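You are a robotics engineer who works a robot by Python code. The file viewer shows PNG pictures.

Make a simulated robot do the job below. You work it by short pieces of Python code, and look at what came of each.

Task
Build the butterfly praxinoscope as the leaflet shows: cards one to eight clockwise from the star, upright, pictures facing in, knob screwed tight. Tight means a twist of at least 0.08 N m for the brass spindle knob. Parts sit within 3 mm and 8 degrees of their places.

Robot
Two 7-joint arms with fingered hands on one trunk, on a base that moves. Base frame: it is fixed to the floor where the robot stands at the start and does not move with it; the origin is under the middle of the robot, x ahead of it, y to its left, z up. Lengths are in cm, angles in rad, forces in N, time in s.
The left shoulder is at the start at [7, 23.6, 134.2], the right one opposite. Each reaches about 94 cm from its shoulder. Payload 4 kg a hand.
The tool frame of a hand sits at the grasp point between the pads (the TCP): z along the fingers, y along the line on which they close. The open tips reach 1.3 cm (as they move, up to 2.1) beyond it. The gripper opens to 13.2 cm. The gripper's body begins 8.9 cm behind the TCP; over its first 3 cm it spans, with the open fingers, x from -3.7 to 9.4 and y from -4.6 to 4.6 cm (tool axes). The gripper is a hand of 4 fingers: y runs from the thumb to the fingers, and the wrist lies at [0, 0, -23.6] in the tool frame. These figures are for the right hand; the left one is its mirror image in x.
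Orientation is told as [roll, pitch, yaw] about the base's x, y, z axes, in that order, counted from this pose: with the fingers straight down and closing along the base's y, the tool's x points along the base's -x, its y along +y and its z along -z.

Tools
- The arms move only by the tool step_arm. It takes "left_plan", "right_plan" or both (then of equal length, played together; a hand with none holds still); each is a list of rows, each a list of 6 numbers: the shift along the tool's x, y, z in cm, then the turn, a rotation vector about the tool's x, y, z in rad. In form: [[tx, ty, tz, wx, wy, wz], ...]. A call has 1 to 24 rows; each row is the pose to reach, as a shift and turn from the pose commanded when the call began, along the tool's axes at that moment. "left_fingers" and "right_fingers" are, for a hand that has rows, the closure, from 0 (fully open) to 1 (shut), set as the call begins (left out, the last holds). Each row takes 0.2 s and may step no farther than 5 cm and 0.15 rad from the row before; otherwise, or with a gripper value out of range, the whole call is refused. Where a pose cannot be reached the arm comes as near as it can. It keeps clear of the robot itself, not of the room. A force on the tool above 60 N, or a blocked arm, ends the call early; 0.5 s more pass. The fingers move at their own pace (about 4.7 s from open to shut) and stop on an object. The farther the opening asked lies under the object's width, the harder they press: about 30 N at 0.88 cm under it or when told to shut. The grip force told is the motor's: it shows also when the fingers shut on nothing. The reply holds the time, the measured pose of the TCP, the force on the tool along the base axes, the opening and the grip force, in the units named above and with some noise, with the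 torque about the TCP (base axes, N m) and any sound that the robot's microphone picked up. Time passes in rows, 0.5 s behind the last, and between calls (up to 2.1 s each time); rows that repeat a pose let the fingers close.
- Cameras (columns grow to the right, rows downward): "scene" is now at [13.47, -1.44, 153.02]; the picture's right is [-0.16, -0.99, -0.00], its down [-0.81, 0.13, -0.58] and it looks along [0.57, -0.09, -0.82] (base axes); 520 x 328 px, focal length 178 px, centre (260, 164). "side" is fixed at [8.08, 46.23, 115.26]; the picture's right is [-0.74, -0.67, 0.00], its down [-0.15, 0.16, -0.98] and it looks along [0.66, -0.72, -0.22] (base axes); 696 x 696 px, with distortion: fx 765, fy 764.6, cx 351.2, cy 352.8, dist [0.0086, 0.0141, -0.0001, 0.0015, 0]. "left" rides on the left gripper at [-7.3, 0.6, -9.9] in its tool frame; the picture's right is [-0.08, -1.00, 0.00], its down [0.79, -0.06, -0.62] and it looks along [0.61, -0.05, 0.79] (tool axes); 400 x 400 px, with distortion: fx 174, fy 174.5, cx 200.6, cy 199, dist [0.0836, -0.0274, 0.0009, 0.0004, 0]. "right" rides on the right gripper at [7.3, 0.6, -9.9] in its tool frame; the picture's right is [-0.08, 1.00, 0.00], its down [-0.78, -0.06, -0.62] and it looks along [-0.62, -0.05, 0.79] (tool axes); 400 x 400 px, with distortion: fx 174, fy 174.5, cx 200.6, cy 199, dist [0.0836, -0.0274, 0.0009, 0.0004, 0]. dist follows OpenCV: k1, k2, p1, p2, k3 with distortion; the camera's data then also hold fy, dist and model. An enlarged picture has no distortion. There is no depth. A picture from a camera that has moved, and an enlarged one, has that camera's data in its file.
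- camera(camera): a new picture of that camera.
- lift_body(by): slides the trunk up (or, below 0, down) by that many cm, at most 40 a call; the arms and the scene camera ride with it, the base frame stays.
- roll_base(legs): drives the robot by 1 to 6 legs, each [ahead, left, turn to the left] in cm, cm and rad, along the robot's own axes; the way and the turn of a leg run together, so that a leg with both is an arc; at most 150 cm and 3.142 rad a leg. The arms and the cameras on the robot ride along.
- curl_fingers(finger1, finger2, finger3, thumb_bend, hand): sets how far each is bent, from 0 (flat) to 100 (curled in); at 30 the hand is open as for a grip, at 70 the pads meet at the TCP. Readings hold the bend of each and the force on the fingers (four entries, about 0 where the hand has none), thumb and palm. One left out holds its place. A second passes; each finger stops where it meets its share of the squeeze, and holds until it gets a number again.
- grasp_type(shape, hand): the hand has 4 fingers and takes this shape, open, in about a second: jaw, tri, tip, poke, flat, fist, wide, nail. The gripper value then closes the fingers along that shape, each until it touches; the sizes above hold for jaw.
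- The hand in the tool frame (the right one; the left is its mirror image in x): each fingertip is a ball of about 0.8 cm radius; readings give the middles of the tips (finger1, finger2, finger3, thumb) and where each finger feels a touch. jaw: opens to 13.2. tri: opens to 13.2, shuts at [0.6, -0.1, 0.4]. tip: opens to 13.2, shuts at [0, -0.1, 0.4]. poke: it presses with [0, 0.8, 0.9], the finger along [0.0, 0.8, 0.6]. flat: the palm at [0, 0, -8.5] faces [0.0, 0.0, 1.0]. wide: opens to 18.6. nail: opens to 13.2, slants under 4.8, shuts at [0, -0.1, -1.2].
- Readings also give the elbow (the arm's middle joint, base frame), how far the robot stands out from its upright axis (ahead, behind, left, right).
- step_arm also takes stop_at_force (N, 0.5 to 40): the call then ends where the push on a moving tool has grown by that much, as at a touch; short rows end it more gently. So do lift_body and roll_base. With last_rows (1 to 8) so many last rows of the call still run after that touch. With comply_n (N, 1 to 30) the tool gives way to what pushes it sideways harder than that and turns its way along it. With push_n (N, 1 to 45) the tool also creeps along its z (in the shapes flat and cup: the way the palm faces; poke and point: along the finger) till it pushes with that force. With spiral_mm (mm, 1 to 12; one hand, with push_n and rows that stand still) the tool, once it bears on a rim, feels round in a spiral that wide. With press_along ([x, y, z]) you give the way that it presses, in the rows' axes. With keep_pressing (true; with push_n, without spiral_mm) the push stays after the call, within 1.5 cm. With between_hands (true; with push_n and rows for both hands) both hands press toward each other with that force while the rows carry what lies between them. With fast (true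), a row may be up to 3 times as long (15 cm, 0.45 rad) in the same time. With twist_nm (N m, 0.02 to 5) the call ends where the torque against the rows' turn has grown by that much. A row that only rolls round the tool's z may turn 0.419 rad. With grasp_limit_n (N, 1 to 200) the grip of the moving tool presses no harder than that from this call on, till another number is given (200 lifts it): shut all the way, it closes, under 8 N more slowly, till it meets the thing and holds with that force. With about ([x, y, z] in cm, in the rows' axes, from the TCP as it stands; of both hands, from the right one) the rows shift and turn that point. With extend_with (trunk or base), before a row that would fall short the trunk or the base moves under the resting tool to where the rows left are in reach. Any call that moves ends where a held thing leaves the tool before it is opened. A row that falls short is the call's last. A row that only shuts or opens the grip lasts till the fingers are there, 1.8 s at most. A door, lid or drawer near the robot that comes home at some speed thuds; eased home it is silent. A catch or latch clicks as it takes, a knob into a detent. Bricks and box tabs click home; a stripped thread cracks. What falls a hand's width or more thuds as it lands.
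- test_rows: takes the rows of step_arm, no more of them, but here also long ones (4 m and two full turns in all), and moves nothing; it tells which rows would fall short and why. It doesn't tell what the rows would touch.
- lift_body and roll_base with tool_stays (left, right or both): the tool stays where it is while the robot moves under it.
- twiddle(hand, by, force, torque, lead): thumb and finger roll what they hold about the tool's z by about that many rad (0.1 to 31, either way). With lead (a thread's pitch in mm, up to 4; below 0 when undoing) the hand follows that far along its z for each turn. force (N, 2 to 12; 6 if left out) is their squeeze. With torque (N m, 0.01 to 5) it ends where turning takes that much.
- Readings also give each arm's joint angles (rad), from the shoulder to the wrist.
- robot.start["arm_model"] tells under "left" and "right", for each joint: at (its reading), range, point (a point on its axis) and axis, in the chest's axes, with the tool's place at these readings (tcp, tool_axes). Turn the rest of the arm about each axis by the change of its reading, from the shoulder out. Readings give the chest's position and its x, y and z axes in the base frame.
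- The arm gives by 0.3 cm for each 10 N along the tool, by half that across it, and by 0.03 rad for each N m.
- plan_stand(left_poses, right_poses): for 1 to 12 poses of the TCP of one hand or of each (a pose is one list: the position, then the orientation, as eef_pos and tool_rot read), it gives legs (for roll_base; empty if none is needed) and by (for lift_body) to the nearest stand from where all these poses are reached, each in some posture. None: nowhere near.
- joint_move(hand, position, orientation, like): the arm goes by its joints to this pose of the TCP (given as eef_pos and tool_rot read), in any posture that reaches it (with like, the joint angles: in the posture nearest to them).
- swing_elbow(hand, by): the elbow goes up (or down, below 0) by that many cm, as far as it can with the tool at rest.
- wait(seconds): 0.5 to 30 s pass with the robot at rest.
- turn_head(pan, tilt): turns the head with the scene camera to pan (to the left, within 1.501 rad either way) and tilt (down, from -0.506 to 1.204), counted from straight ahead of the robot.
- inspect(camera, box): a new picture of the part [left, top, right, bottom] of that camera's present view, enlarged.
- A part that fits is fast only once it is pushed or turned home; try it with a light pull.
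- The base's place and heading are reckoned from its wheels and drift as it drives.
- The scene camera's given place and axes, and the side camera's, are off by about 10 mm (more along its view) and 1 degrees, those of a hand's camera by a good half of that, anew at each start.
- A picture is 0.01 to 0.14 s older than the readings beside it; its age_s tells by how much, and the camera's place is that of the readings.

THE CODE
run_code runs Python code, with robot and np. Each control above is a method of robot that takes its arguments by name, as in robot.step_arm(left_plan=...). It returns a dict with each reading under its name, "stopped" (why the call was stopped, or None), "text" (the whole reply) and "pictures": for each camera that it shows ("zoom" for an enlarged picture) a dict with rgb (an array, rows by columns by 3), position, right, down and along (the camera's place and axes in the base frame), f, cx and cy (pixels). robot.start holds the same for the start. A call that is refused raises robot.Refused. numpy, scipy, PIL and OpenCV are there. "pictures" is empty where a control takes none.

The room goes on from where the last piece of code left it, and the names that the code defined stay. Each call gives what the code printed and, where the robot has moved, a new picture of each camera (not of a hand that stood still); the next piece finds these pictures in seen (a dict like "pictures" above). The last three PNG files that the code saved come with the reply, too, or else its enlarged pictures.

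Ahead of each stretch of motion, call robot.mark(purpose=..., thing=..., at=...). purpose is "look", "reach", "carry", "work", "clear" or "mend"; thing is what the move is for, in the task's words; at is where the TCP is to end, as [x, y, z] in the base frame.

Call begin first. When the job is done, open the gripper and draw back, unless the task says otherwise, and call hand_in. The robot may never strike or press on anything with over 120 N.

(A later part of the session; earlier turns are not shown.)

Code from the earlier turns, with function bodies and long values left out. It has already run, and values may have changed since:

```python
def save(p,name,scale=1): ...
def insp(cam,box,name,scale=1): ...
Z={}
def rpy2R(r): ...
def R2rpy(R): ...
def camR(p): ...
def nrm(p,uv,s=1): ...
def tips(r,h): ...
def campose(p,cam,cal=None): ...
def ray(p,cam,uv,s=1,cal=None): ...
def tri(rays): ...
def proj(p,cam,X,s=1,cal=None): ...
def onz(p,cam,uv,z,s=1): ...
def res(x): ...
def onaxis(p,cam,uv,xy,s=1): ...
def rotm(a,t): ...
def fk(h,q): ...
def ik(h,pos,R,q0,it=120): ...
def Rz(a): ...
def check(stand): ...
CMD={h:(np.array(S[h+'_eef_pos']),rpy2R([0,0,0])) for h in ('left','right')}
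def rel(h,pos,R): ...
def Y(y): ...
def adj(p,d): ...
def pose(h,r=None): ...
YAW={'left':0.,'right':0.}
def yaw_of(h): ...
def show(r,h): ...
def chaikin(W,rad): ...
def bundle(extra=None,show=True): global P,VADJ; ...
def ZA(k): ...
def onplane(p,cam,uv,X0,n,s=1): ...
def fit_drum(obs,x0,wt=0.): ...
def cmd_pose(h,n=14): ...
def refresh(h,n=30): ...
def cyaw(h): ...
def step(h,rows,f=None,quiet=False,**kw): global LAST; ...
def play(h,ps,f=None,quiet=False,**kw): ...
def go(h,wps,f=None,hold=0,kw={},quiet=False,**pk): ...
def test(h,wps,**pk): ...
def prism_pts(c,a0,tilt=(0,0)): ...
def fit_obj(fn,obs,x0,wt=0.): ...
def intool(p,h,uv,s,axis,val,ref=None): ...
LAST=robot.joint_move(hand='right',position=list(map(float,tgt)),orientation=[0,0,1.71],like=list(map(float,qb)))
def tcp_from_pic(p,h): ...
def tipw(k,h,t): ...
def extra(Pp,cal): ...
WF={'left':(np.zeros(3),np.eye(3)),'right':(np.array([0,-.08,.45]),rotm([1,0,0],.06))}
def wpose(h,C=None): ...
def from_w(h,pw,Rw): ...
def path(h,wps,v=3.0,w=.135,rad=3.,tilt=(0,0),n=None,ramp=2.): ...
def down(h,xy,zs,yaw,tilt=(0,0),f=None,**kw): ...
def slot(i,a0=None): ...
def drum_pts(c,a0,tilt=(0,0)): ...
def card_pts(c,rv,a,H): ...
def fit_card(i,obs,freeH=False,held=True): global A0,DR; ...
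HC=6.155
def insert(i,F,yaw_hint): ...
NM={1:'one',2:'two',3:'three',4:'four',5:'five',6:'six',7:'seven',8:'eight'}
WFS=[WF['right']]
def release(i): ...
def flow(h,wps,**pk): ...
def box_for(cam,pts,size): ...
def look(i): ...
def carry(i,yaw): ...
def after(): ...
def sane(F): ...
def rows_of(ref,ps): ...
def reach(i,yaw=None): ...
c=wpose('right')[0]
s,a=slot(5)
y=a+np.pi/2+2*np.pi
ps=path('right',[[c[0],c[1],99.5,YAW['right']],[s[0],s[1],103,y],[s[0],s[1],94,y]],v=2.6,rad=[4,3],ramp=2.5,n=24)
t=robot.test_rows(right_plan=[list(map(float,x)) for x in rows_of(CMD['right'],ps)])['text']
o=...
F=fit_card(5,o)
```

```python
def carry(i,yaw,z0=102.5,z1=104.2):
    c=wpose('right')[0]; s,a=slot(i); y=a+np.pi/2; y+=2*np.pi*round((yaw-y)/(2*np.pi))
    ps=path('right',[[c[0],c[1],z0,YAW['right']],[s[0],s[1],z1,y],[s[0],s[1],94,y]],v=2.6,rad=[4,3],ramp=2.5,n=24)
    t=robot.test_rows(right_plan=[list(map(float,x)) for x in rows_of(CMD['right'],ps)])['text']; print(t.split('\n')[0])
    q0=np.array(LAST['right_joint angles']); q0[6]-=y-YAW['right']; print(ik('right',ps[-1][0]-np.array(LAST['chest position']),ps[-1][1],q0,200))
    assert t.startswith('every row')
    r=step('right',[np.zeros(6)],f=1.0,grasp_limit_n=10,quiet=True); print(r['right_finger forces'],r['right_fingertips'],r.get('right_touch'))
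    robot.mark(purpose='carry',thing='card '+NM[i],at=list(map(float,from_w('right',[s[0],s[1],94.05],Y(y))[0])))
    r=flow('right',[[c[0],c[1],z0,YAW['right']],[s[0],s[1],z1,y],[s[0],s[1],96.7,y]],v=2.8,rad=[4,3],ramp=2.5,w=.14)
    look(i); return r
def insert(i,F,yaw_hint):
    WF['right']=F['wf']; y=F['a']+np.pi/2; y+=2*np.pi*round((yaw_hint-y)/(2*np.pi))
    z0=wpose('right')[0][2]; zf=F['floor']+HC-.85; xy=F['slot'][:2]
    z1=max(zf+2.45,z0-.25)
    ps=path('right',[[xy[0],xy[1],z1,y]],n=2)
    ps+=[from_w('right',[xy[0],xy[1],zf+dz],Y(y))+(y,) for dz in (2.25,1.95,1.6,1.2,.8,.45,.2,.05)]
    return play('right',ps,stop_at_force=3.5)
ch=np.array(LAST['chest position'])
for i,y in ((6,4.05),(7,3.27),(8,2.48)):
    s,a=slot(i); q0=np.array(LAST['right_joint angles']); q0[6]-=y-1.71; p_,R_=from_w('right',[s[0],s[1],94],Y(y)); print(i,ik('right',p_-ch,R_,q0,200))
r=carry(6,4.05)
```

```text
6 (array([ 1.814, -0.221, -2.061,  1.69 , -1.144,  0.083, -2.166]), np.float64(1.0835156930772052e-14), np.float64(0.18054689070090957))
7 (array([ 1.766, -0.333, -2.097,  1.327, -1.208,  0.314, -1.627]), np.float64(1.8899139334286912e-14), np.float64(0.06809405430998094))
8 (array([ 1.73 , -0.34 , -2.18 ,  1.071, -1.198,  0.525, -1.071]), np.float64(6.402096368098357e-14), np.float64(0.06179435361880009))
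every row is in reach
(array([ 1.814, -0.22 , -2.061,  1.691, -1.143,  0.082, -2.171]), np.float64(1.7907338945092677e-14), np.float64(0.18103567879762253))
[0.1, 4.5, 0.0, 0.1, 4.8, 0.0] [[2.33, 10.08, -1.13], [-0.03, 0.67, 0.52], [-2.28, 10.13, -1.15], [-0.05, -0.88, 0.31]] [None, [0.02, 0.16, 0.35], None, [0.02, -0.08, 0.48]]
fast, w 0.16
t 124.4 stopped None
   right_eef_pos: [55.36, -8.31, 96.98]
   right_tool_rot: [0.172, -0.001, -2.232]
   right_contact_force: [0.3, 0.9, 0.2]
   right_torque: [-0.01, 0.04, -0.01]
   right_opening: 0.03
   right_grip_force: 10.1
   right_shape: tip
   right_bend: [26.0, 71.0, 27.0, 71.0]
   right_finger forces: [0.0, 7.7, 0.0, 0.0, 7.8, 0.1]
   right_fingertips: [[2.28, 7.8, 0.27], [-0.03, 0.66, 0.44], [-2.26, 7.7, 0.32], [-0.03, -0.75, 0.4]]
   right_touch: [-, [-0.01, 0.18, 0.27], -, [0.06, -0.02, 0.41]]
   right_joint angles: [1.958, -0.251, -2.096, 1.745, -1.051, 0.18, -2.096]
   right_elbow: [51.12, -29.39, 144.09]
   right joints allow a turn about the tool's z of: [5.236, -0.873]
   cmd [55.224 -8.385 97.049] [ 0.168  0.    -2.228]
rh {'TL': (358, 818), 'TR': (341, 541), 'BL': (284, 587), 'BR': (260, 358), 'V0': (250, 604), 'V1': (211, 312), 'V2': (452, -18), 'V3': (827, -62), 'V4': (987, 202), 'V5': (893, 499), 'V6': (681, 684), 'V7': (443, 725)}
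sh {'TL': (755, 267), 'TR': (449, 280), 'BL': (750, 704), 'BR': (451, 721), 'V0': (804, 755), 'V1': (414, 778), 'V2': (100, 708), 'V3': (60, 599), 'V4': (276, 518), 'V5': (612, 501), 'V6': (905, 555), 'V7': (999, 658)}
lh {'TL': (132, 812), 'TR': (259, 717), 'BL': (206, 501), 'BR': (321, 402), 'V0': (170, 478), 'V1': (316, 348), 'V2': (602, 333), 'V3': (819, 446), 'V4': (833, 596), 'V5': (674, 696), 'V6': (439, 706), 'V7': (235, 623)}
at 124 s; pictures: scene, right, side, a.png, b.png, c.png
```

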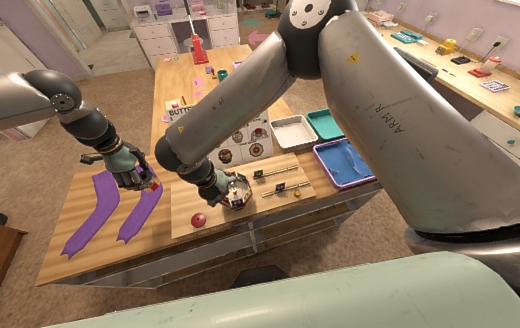

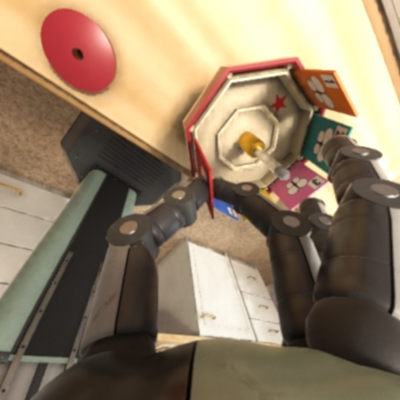

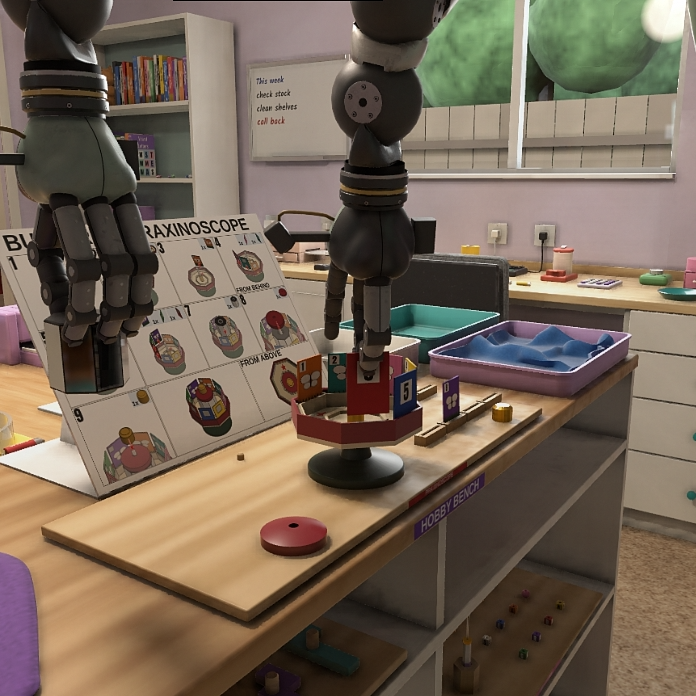

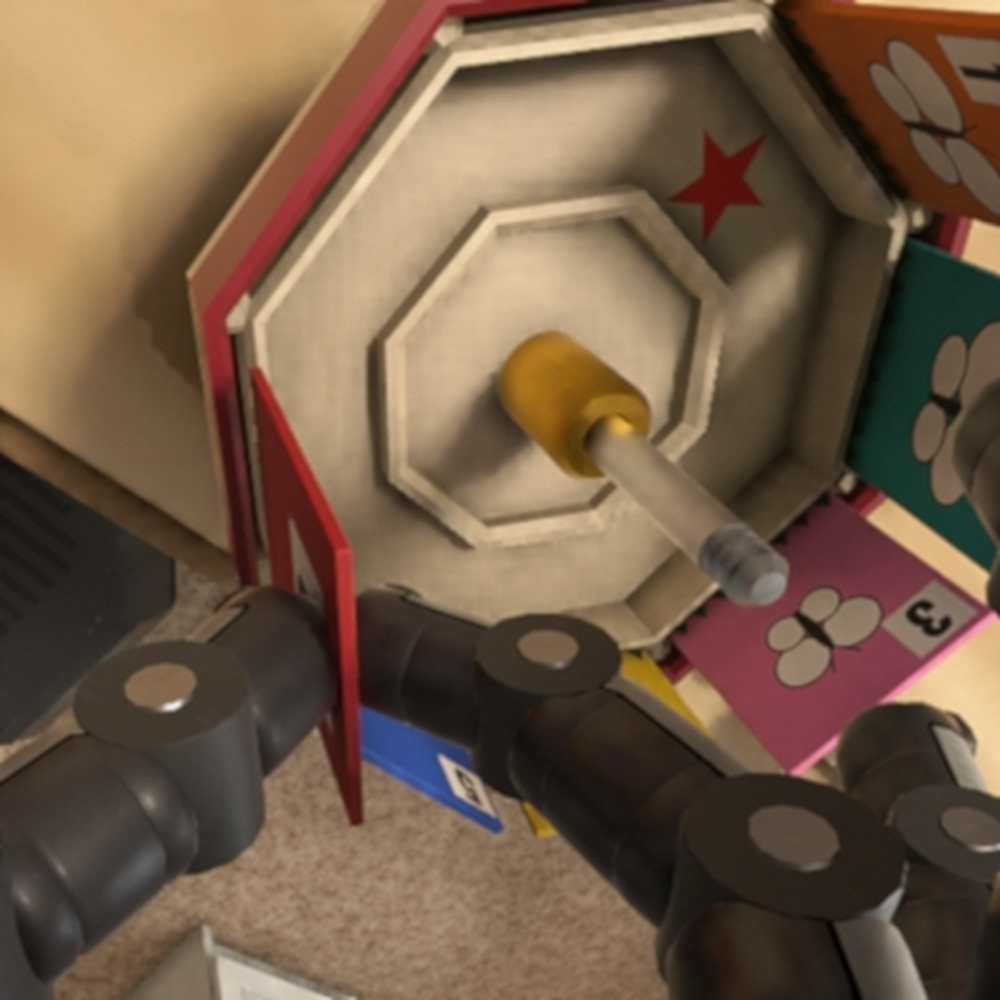

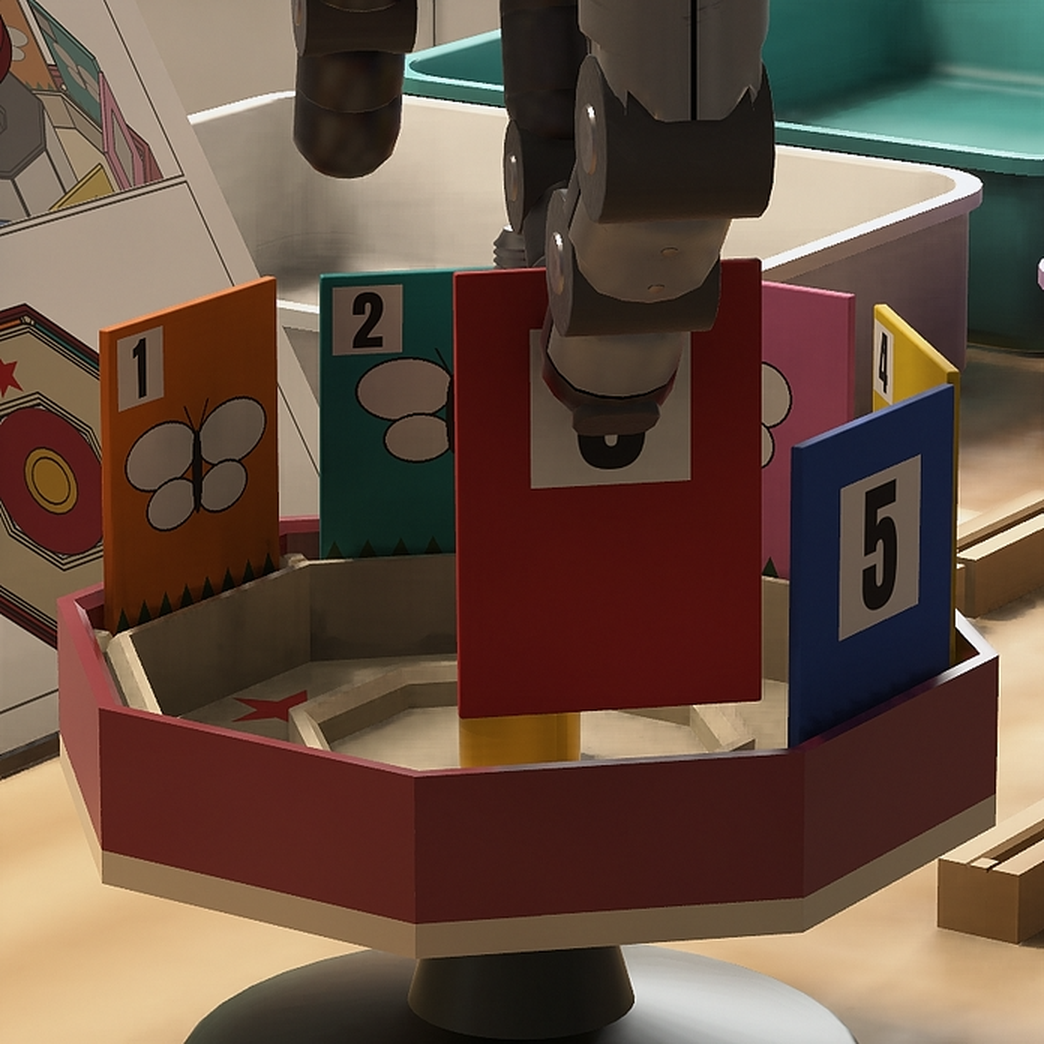

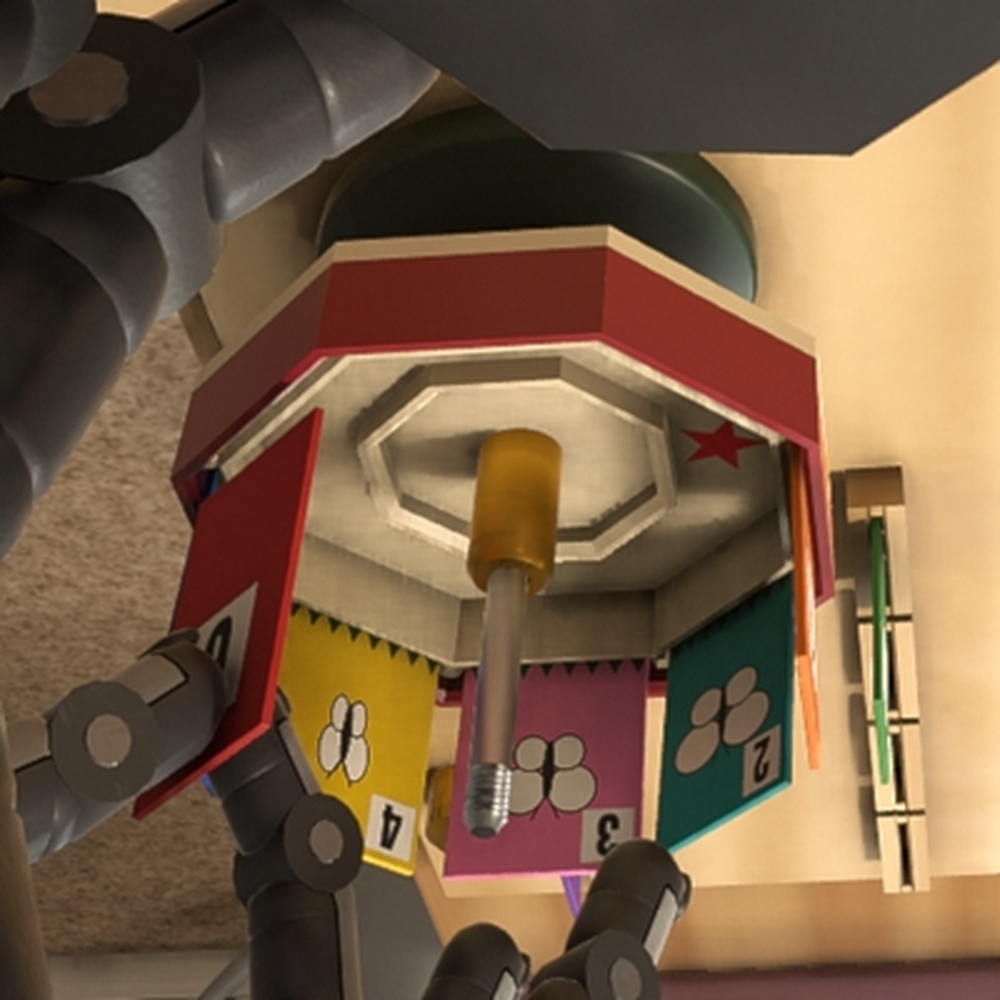

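```python
o=[(Z['rh'],'right',2.5,dict(TR=(343,550),TL=(357,824),BR=(256,368),V1=(201,318),I1=(266,323),I2=(457,68),I3=(754,31),Q1=(384,338),Q0=(386,477),Q7=(478,547),Q2=(488,209),Q3=(641,189),Q4=(726,291),ST=(769,587))),
(Z['sh'],'side',1.5,dict(V0=(803,754),V1=(414,779),V2=(99,708),V3=(57,599),V7=(1000,657),TRb=(454,276),TLb=(762,261),BRb=(460,719),BLb=(761,701))),
(Z['lh'],'left',2.5,dict(V0=(170,477),V1=(317,347),V2=(602,333),V4=(834,598),B1=(332,261),B2=(605,246),BR=(319,409),TR=(269,724),TL=(136,815)))]
F=fit_card(6,o)
if sane(F):
    r=insert(6,F,4.05); WFS.append(F['wf']); after()
```

```text
residual right V1 [-0.619 -4.197]
drum [ 59.888 -11.945  88.154   0.131   0.001  -0.003] H 6.152
bottom - slot (out, along, z): [-0.106  0.134  2.687] sd [0.027 0.031 0.018]
turn (in-plane, lean, yaw): [ 0.008 -0.019 -0.018] sd [0.003 0.005 0.006]
in hand [-0.086  0.059  0.322] [ 0.187 -0.009  0.014]
t 126.7 stopped None
   right_eef_pos: [55.08, -8.18, 94.5]
   right_tool_rot: [0.185, 0.004, -2.212]
   right_contact_force: [-0.2, 0.7, 0.2]
   right_torque: [0.02, 0.03, 0.01]
   right_opening: 0.03
   right_grip_force: 9.5
   right_shape: tip
   right_bend: [26.0, 71.0, 27.0, 71.0]
   right_finger forces: [0.0, 7.8, 0.1, 0.0, 7.8, 0.0]
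   right_fingertips: [[2.28, 7.8, 0.27], [-0.03, 0.66, 0.44], [-2.26, 7.7, 0.32], [-0.03, -0.75, 0.4]]
   right_touch: [-, [-0.01, 0.27, 0.29], -, [0.05, 0.01, 0.4]]
   right_joint angles: [1.871, -0.264, -2.098, 1.716, -1.091, 0.101, -2.129]
   right_elbow: [51.84, -28.6, 141.07]
   right joints allow a turn about the tool's z of: [5.236, -0.873]
   cmd [55.108 -8.183 94.415] [ 0.187  0.008 -2.21 ]
at 127 s; pictures: scene, right, side, a.png, b.png
```

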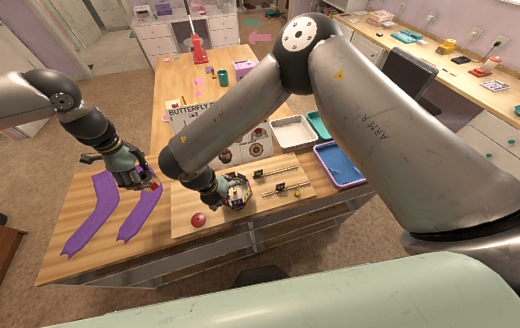

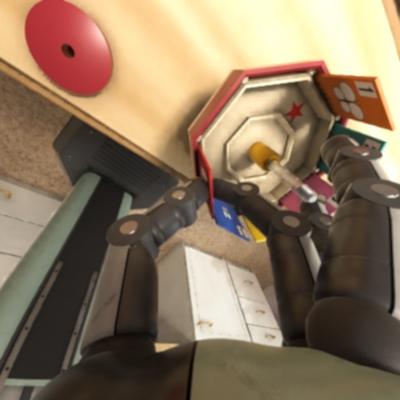

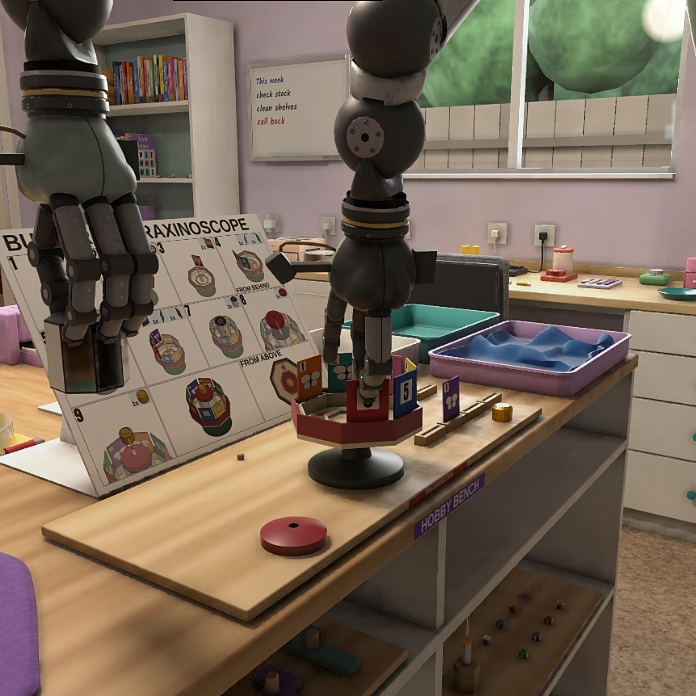

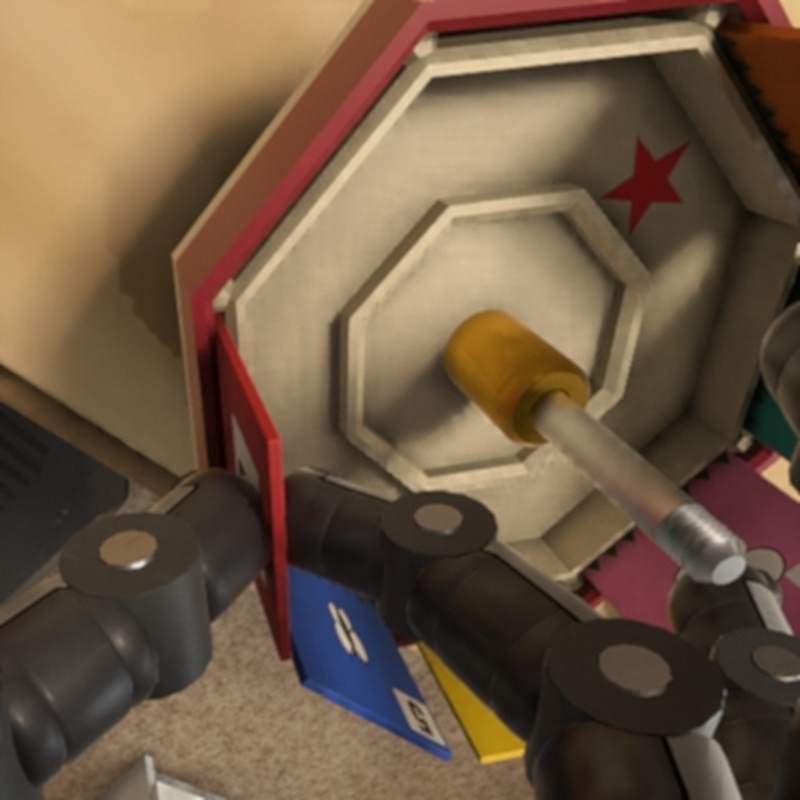

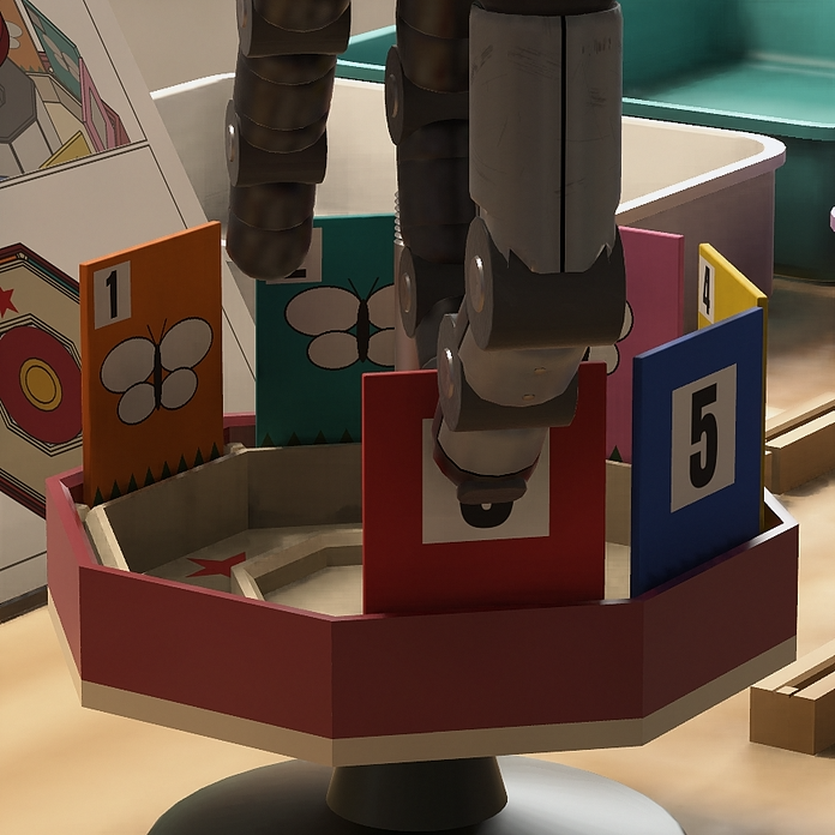

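```python
release(6); r=reach(7)
```

```text
t 133.6 stopped None
   right_eef_pos: [68.64, -22.59, 88.99]
   right_tool_rot: [0.168, -0.002, 1.708]
   right_contact_force: [0.0, 0.1, -0.8]
   right_torque: [0.03, -0.02, 0.03]
   right_opening: 1.76
   right_grip_force: 0.2
   right_shape: tip
   right_bend: [1.0, 65.0, 4.0, 65.0]
   right_finger forces: [0.0, 0.0, 0.1, 0.1, 0.1, 0.0]
   right_fingertips: [[2.35, 10.29, -1.23], [-0.01, 1.68, 0.5], [-2.28, 9.85, -0.83], [0.05, -1.83, 0.29]]
   right_joint angles: [1.614, 0.082, -2.138, 1.18, -1.147, 0.386, -0.586]
   right_elbow: [54.99, -40.54, 132.66]
   right joints allow a turn about the tool's z of: [3.665, -2.618]
   cmd [ 68.642 -22.687  88.949] [0.168 0.    1.708]
[[405.31  506.462]
 [391.696 311.238]]
{'c8L': (779, 396), 'c8R': (851, 362), 'c6L': (548, 311), 'c6R': (621, 282)}
at 134 s; pictures: scene, right, side, a.png, b.png
```

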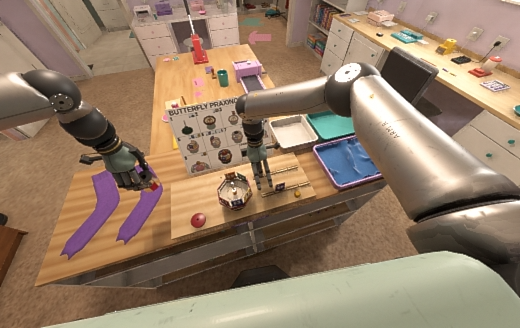

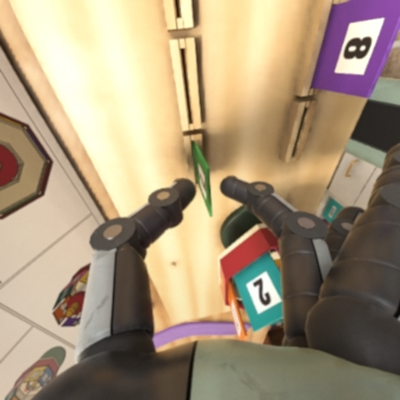

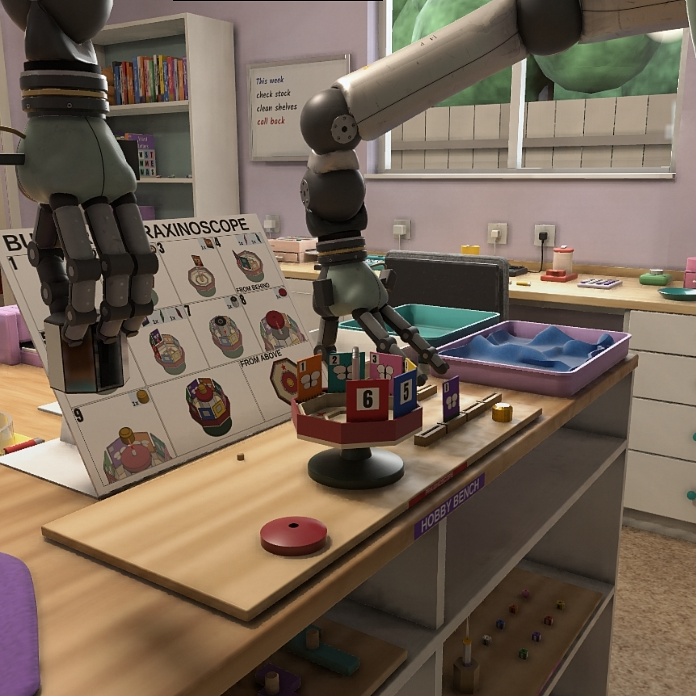

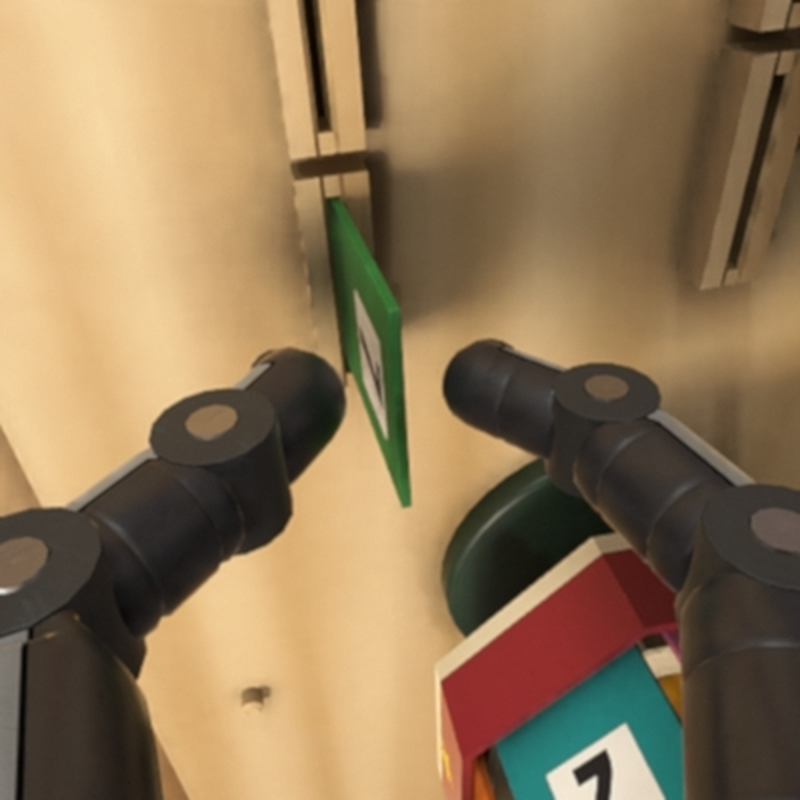

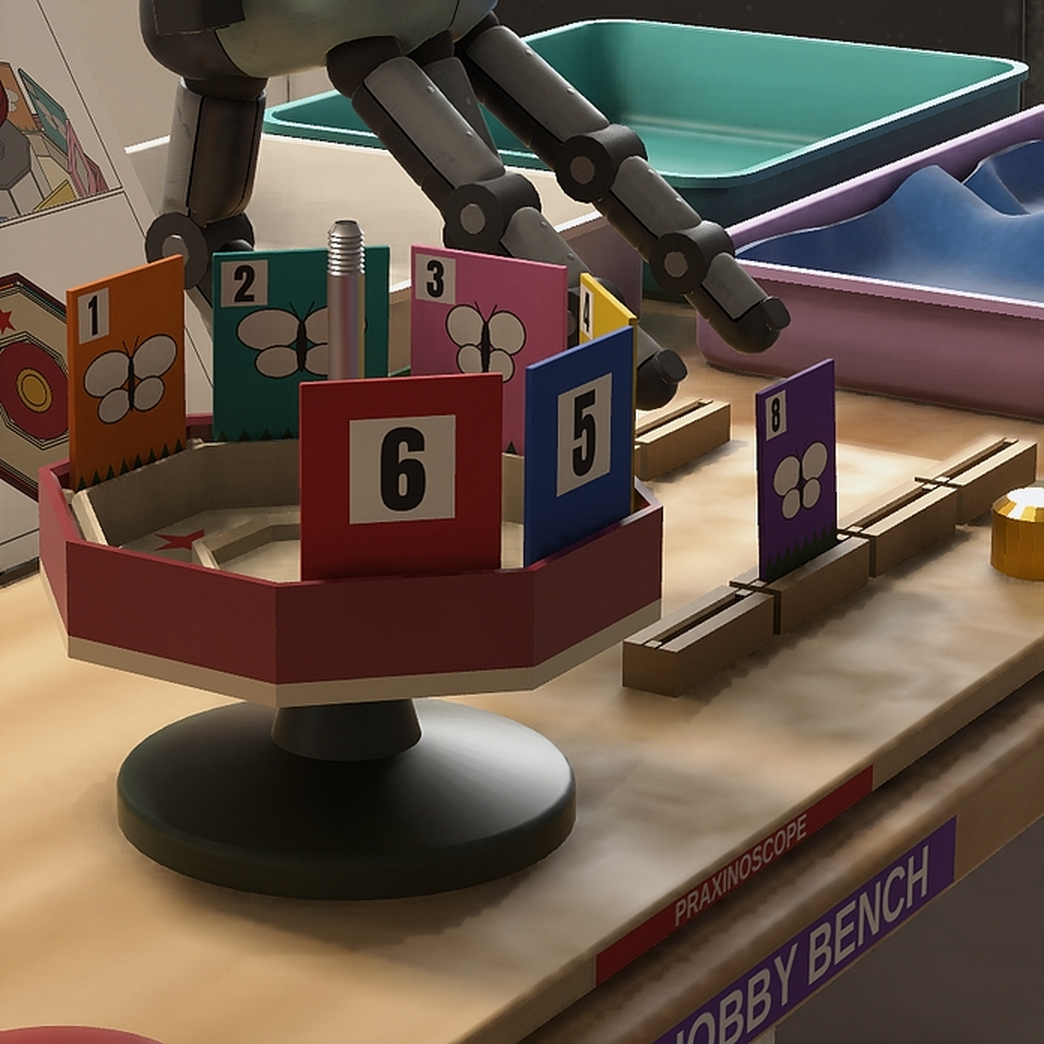

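```python
r=carry(7,3.27,z0=103.2,z1=104.2)
```

```text
every row is in reach
(array([ 1.767, -0.332, -2.096,  1.333, -1.208,  0.311, -1.625]), np.float64(5.1756164962757714e-14), np.float64(0.06917256600679716))
[0.1, 6.9, 0.0, 0.0, 7.1, 0.1] [[2.26, 9.91, -0.93], [-0.07, 0.63, 0.48], [-2.24, 9.7, -0.68], [0.04, -0.97, 0.32]] [None, [0.0, 0.12, 0.4], None, [0.06, -0.26, 0.46]]
t 139.8 stopped None
   right_eef_pos: [59.14, -6.23, 97.19]
   right_tool_rot: [0.169, -0.003, -3.013]
   right_contact_force: [-0.1, -1.1, 0.3]
   right_torque: [0.02, -0.04, 0.01]
   right_opening: 0.01
   right_grip_force: 10.1
   right_shape: tip
   right_bend: [25.0, 71.0, 16.0, 70.0]
   right_finger forces: [0.1, 8.5, 0.0, 0.0, 8.5, 0.0]
   right_fingertips: [[2.33, 7.87, 0.37], [-0.07, 0.63, 0.48], [-2.28, 8.69, 0.05], [0.06, -0.87, 0.34]]
   right_touch: [-, [0.03, 0.15, 0.38], -, [0.07, -0.11, 0.55]]
   right_joint angles: [1.885, -0.342, -2.121, 1.395, -1.148, 0.405, -1.564]
   right_elbow: [50.83, -26.13, 141.19]
   right joints allow a turn about the tool's z of: [4.712, -0.698]
   cmd [59.146 -6.126 97.049] [ 0.168  0.    -3.01 ]
rh {'TL': (352, 810), 'TR': (334, 533), 'BL': (280, 581), 'BR': (256, 352), 'V0': (438, 722), 'V1': (246, 601), 'V2': (208, 309), 'V3': (447, -18), 'V4': (821, -62), 'V5': (980, 202), 'V6': (886, 497), 'V7': (675, 681)}
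sh {'TL': (399, 277), 'TR': (152, 238), 'BL': (402, 718), 'BR': (159, 666), 'V0': (804, 755), 'V1': (414, 778), 'V2': (99, 708), 'V3': (58, 599), 'V4': (274, 517), 'V5': (609, 501), 'V6': (903, 555), 'V7': (998, 658)}
lh {'TL': (291, 707), 'TR': (546, 695), 'BL': (349, 391), 'BR': (571, 379), 'V0': (167, 477), 'V1': (313, 347), 'V2': (599, 332), 'V3': (817, 444), 'V4': (832, 596), 'V5': (674, 696), 'V6': (439, 706), 'V7': (234, 623)}
at 140 s; pictures: scene, right, side, a.png, b.png, c.png
```

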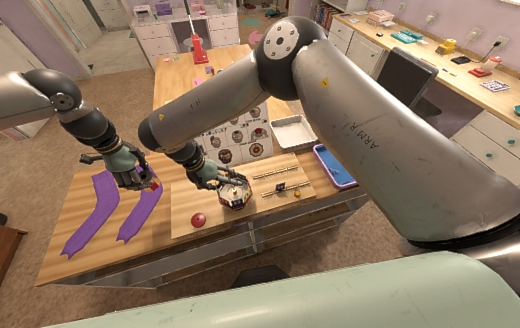

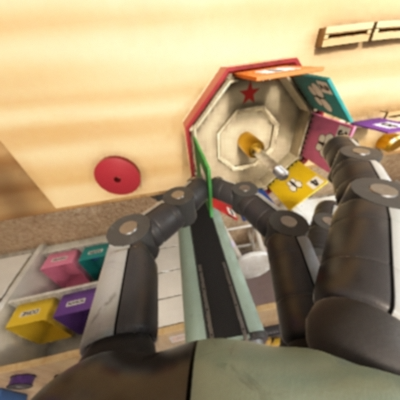

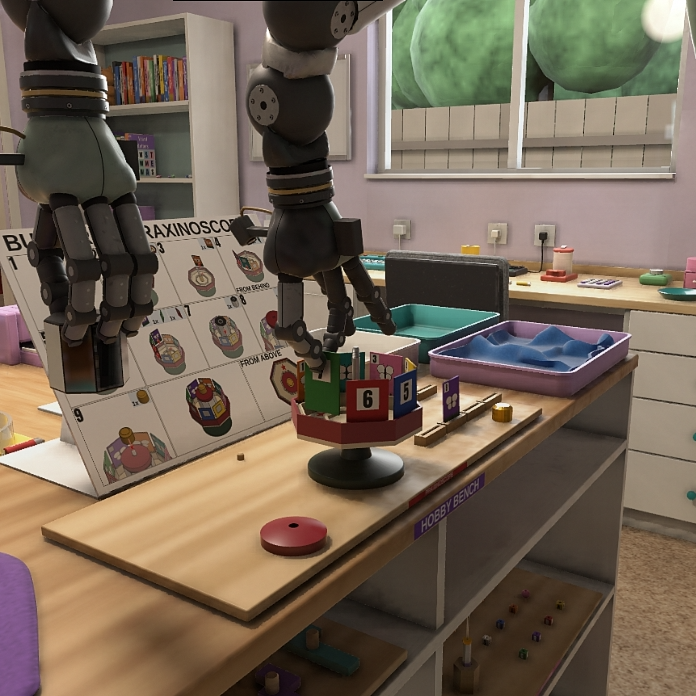

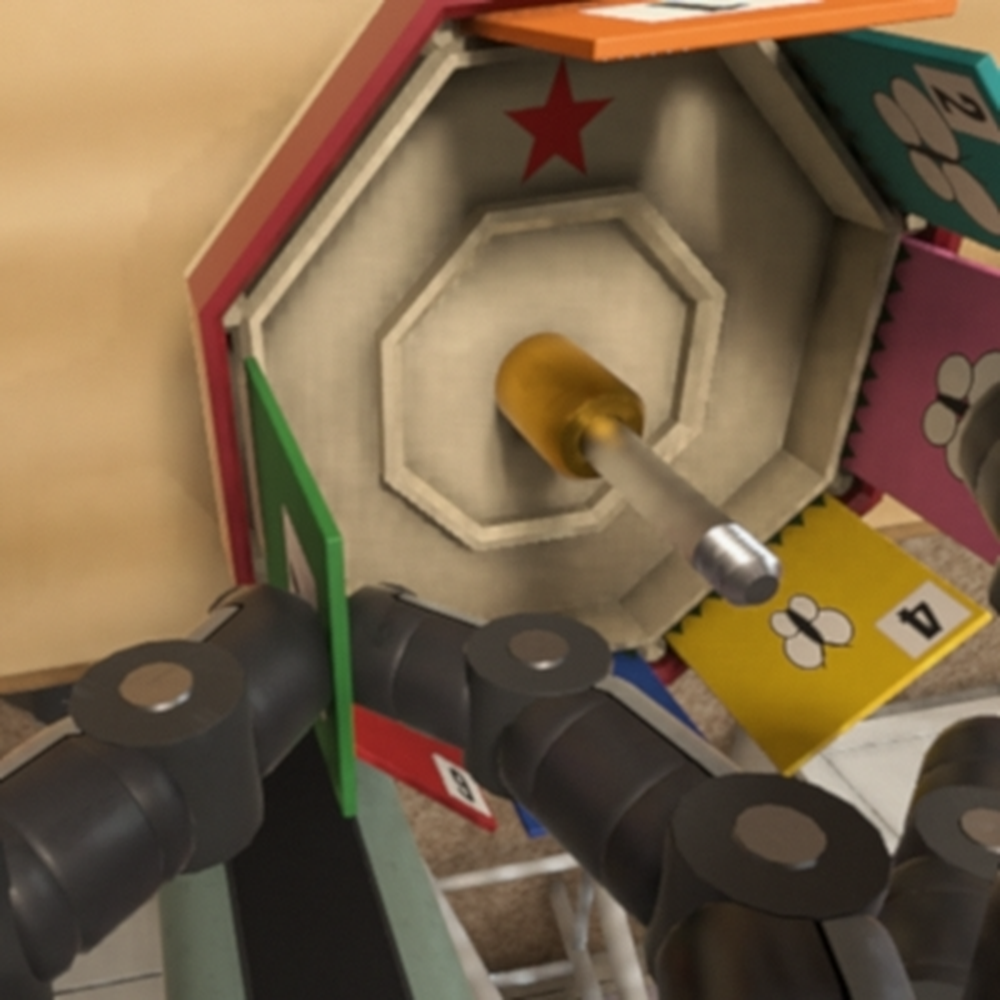

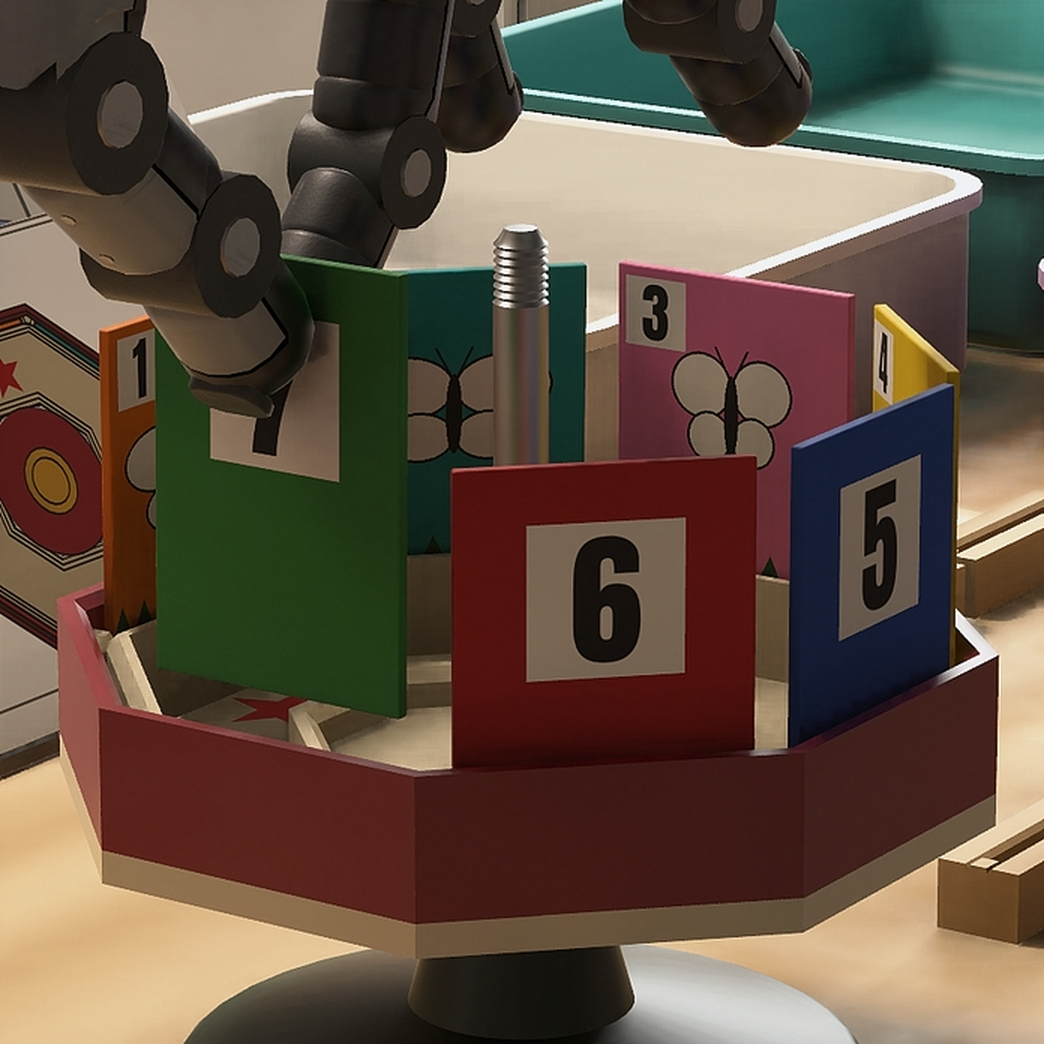

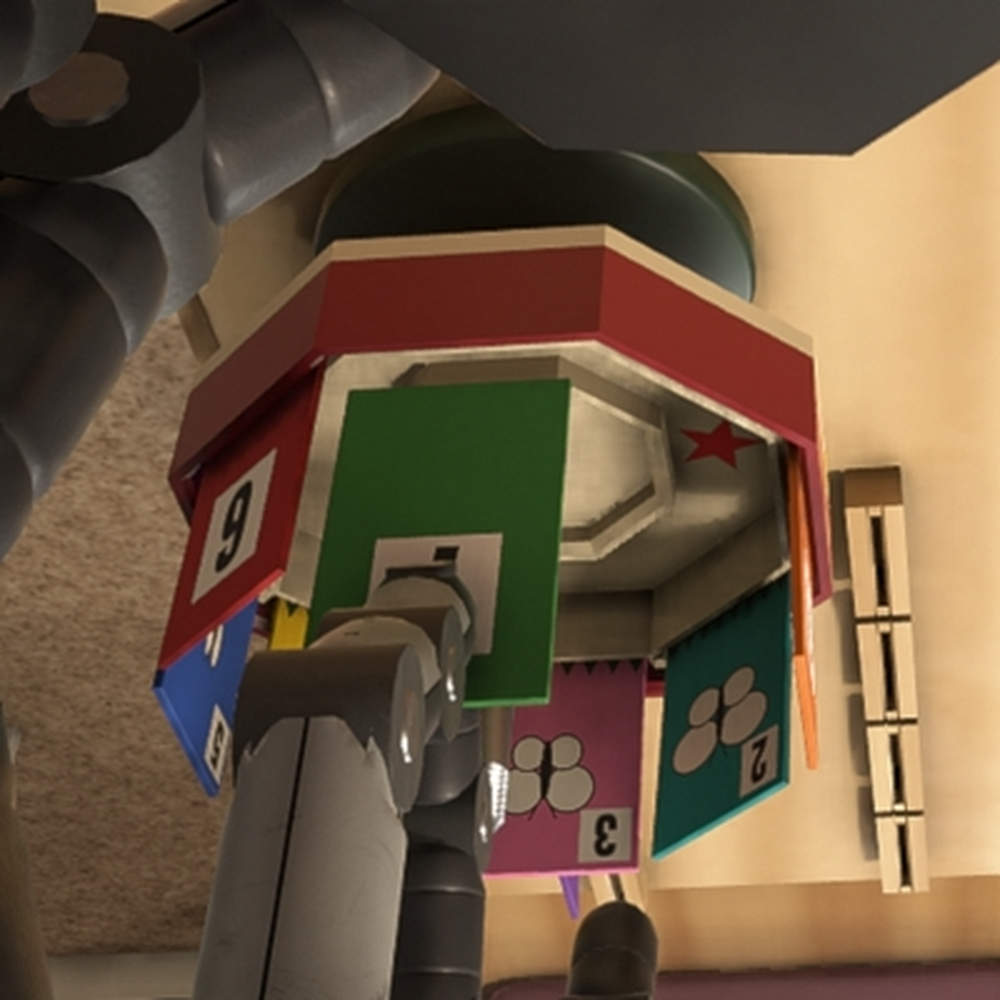

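```python
o=[(Z['rh'],'right',2.5,dict(TR=(334,539),TL=(350,815),BR=(250,359),V2=(198,318),I2=(264,324),I3=(456,69),Q2=(380,339),Q1=(382,479),Q0=(474,550),Q3=(484,210),Q4=(640,192),Q5=(724,293),ST=(759,587))),
(Z['sh'],'side',1.5,dict(V0=(803,754),V1=(414,779),V2=(99,708),V3=(57,599),V7=(1000,657),TL=(403,275),BL=(402,718),BRb=(157,669))),
(Z['lh'],'left',2.5,dict(V0=(167,476),V1=(314,347),V2=(599,333),V4=(831,598),B1=(329,261),B2=(603,246),BRb=(570,379),BLb=(349,391),TR=(549,702)))]
F=fit_card(7,o)
if sane(F):
    r=insert(7,F,3.27); WFS.append(F['wf']); after()
Z['q1']=insp('side',[400,345,516,461],'c.png',1.5)
```

```text
residual right V2 [-0.716 -3.599]
drum [ 59.923 -11.985  88.145   0.132  -0.001  -0.003] H 6.157
bottom - slot (out, along, z): [-0.114 -0.024  2.636] sd [0.024 0.027 0.017]
turn (in-plane, lean, yaw): [ 0.004 -0.014 -0.008] sd [0.003 0.004 0.006]
in hand [0.044 0.076 0.379] [ 0.182 -0.005  0.008]
t 142.1 stopped None
   right_eef_pos: [59.1, -5.99, 94.48]
   right_tool_rot: [0.182, 0.005, -3.006]
   right_contact_force: [0.2, -0.3, 1.1]
   right_torque: [-0.01, -0.02, 0.02]
   right_opening: 0.01
   right_grip_force: 9.8
   right_shape: tip
   right_bend: [25.0, 71.0, 16.0, 70.0]
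   right_finger forces: [0.1, 8.6, 0.0, 0.0, 8.5, 0.0]
   right_fingertips: [[2.33, 7.87, 0.37], [-0.07, 0.63, 0.48], [-2.28, 8.69, 0.05], [0.06, -0.87, 0.34]]
   right_touch: [-, [0.02, 0.09, 0.41], -, [0.02, -0.1, 0.48]]
   right_joint angles: [1.798, -0.36, -2.119, 1.339, -1.189, 0.339, -1.602]
   right_elbow: [51.14, -25.47, 138.43]
   right joints allow a turn about the tool's z of: [4.712, -0.524]
   cmd [59.071 -5.939 94.458] [ 0.182  0.004 -3.002]
at 142 s; pictures: scene, right, side, a.png, b.png, c.png
```

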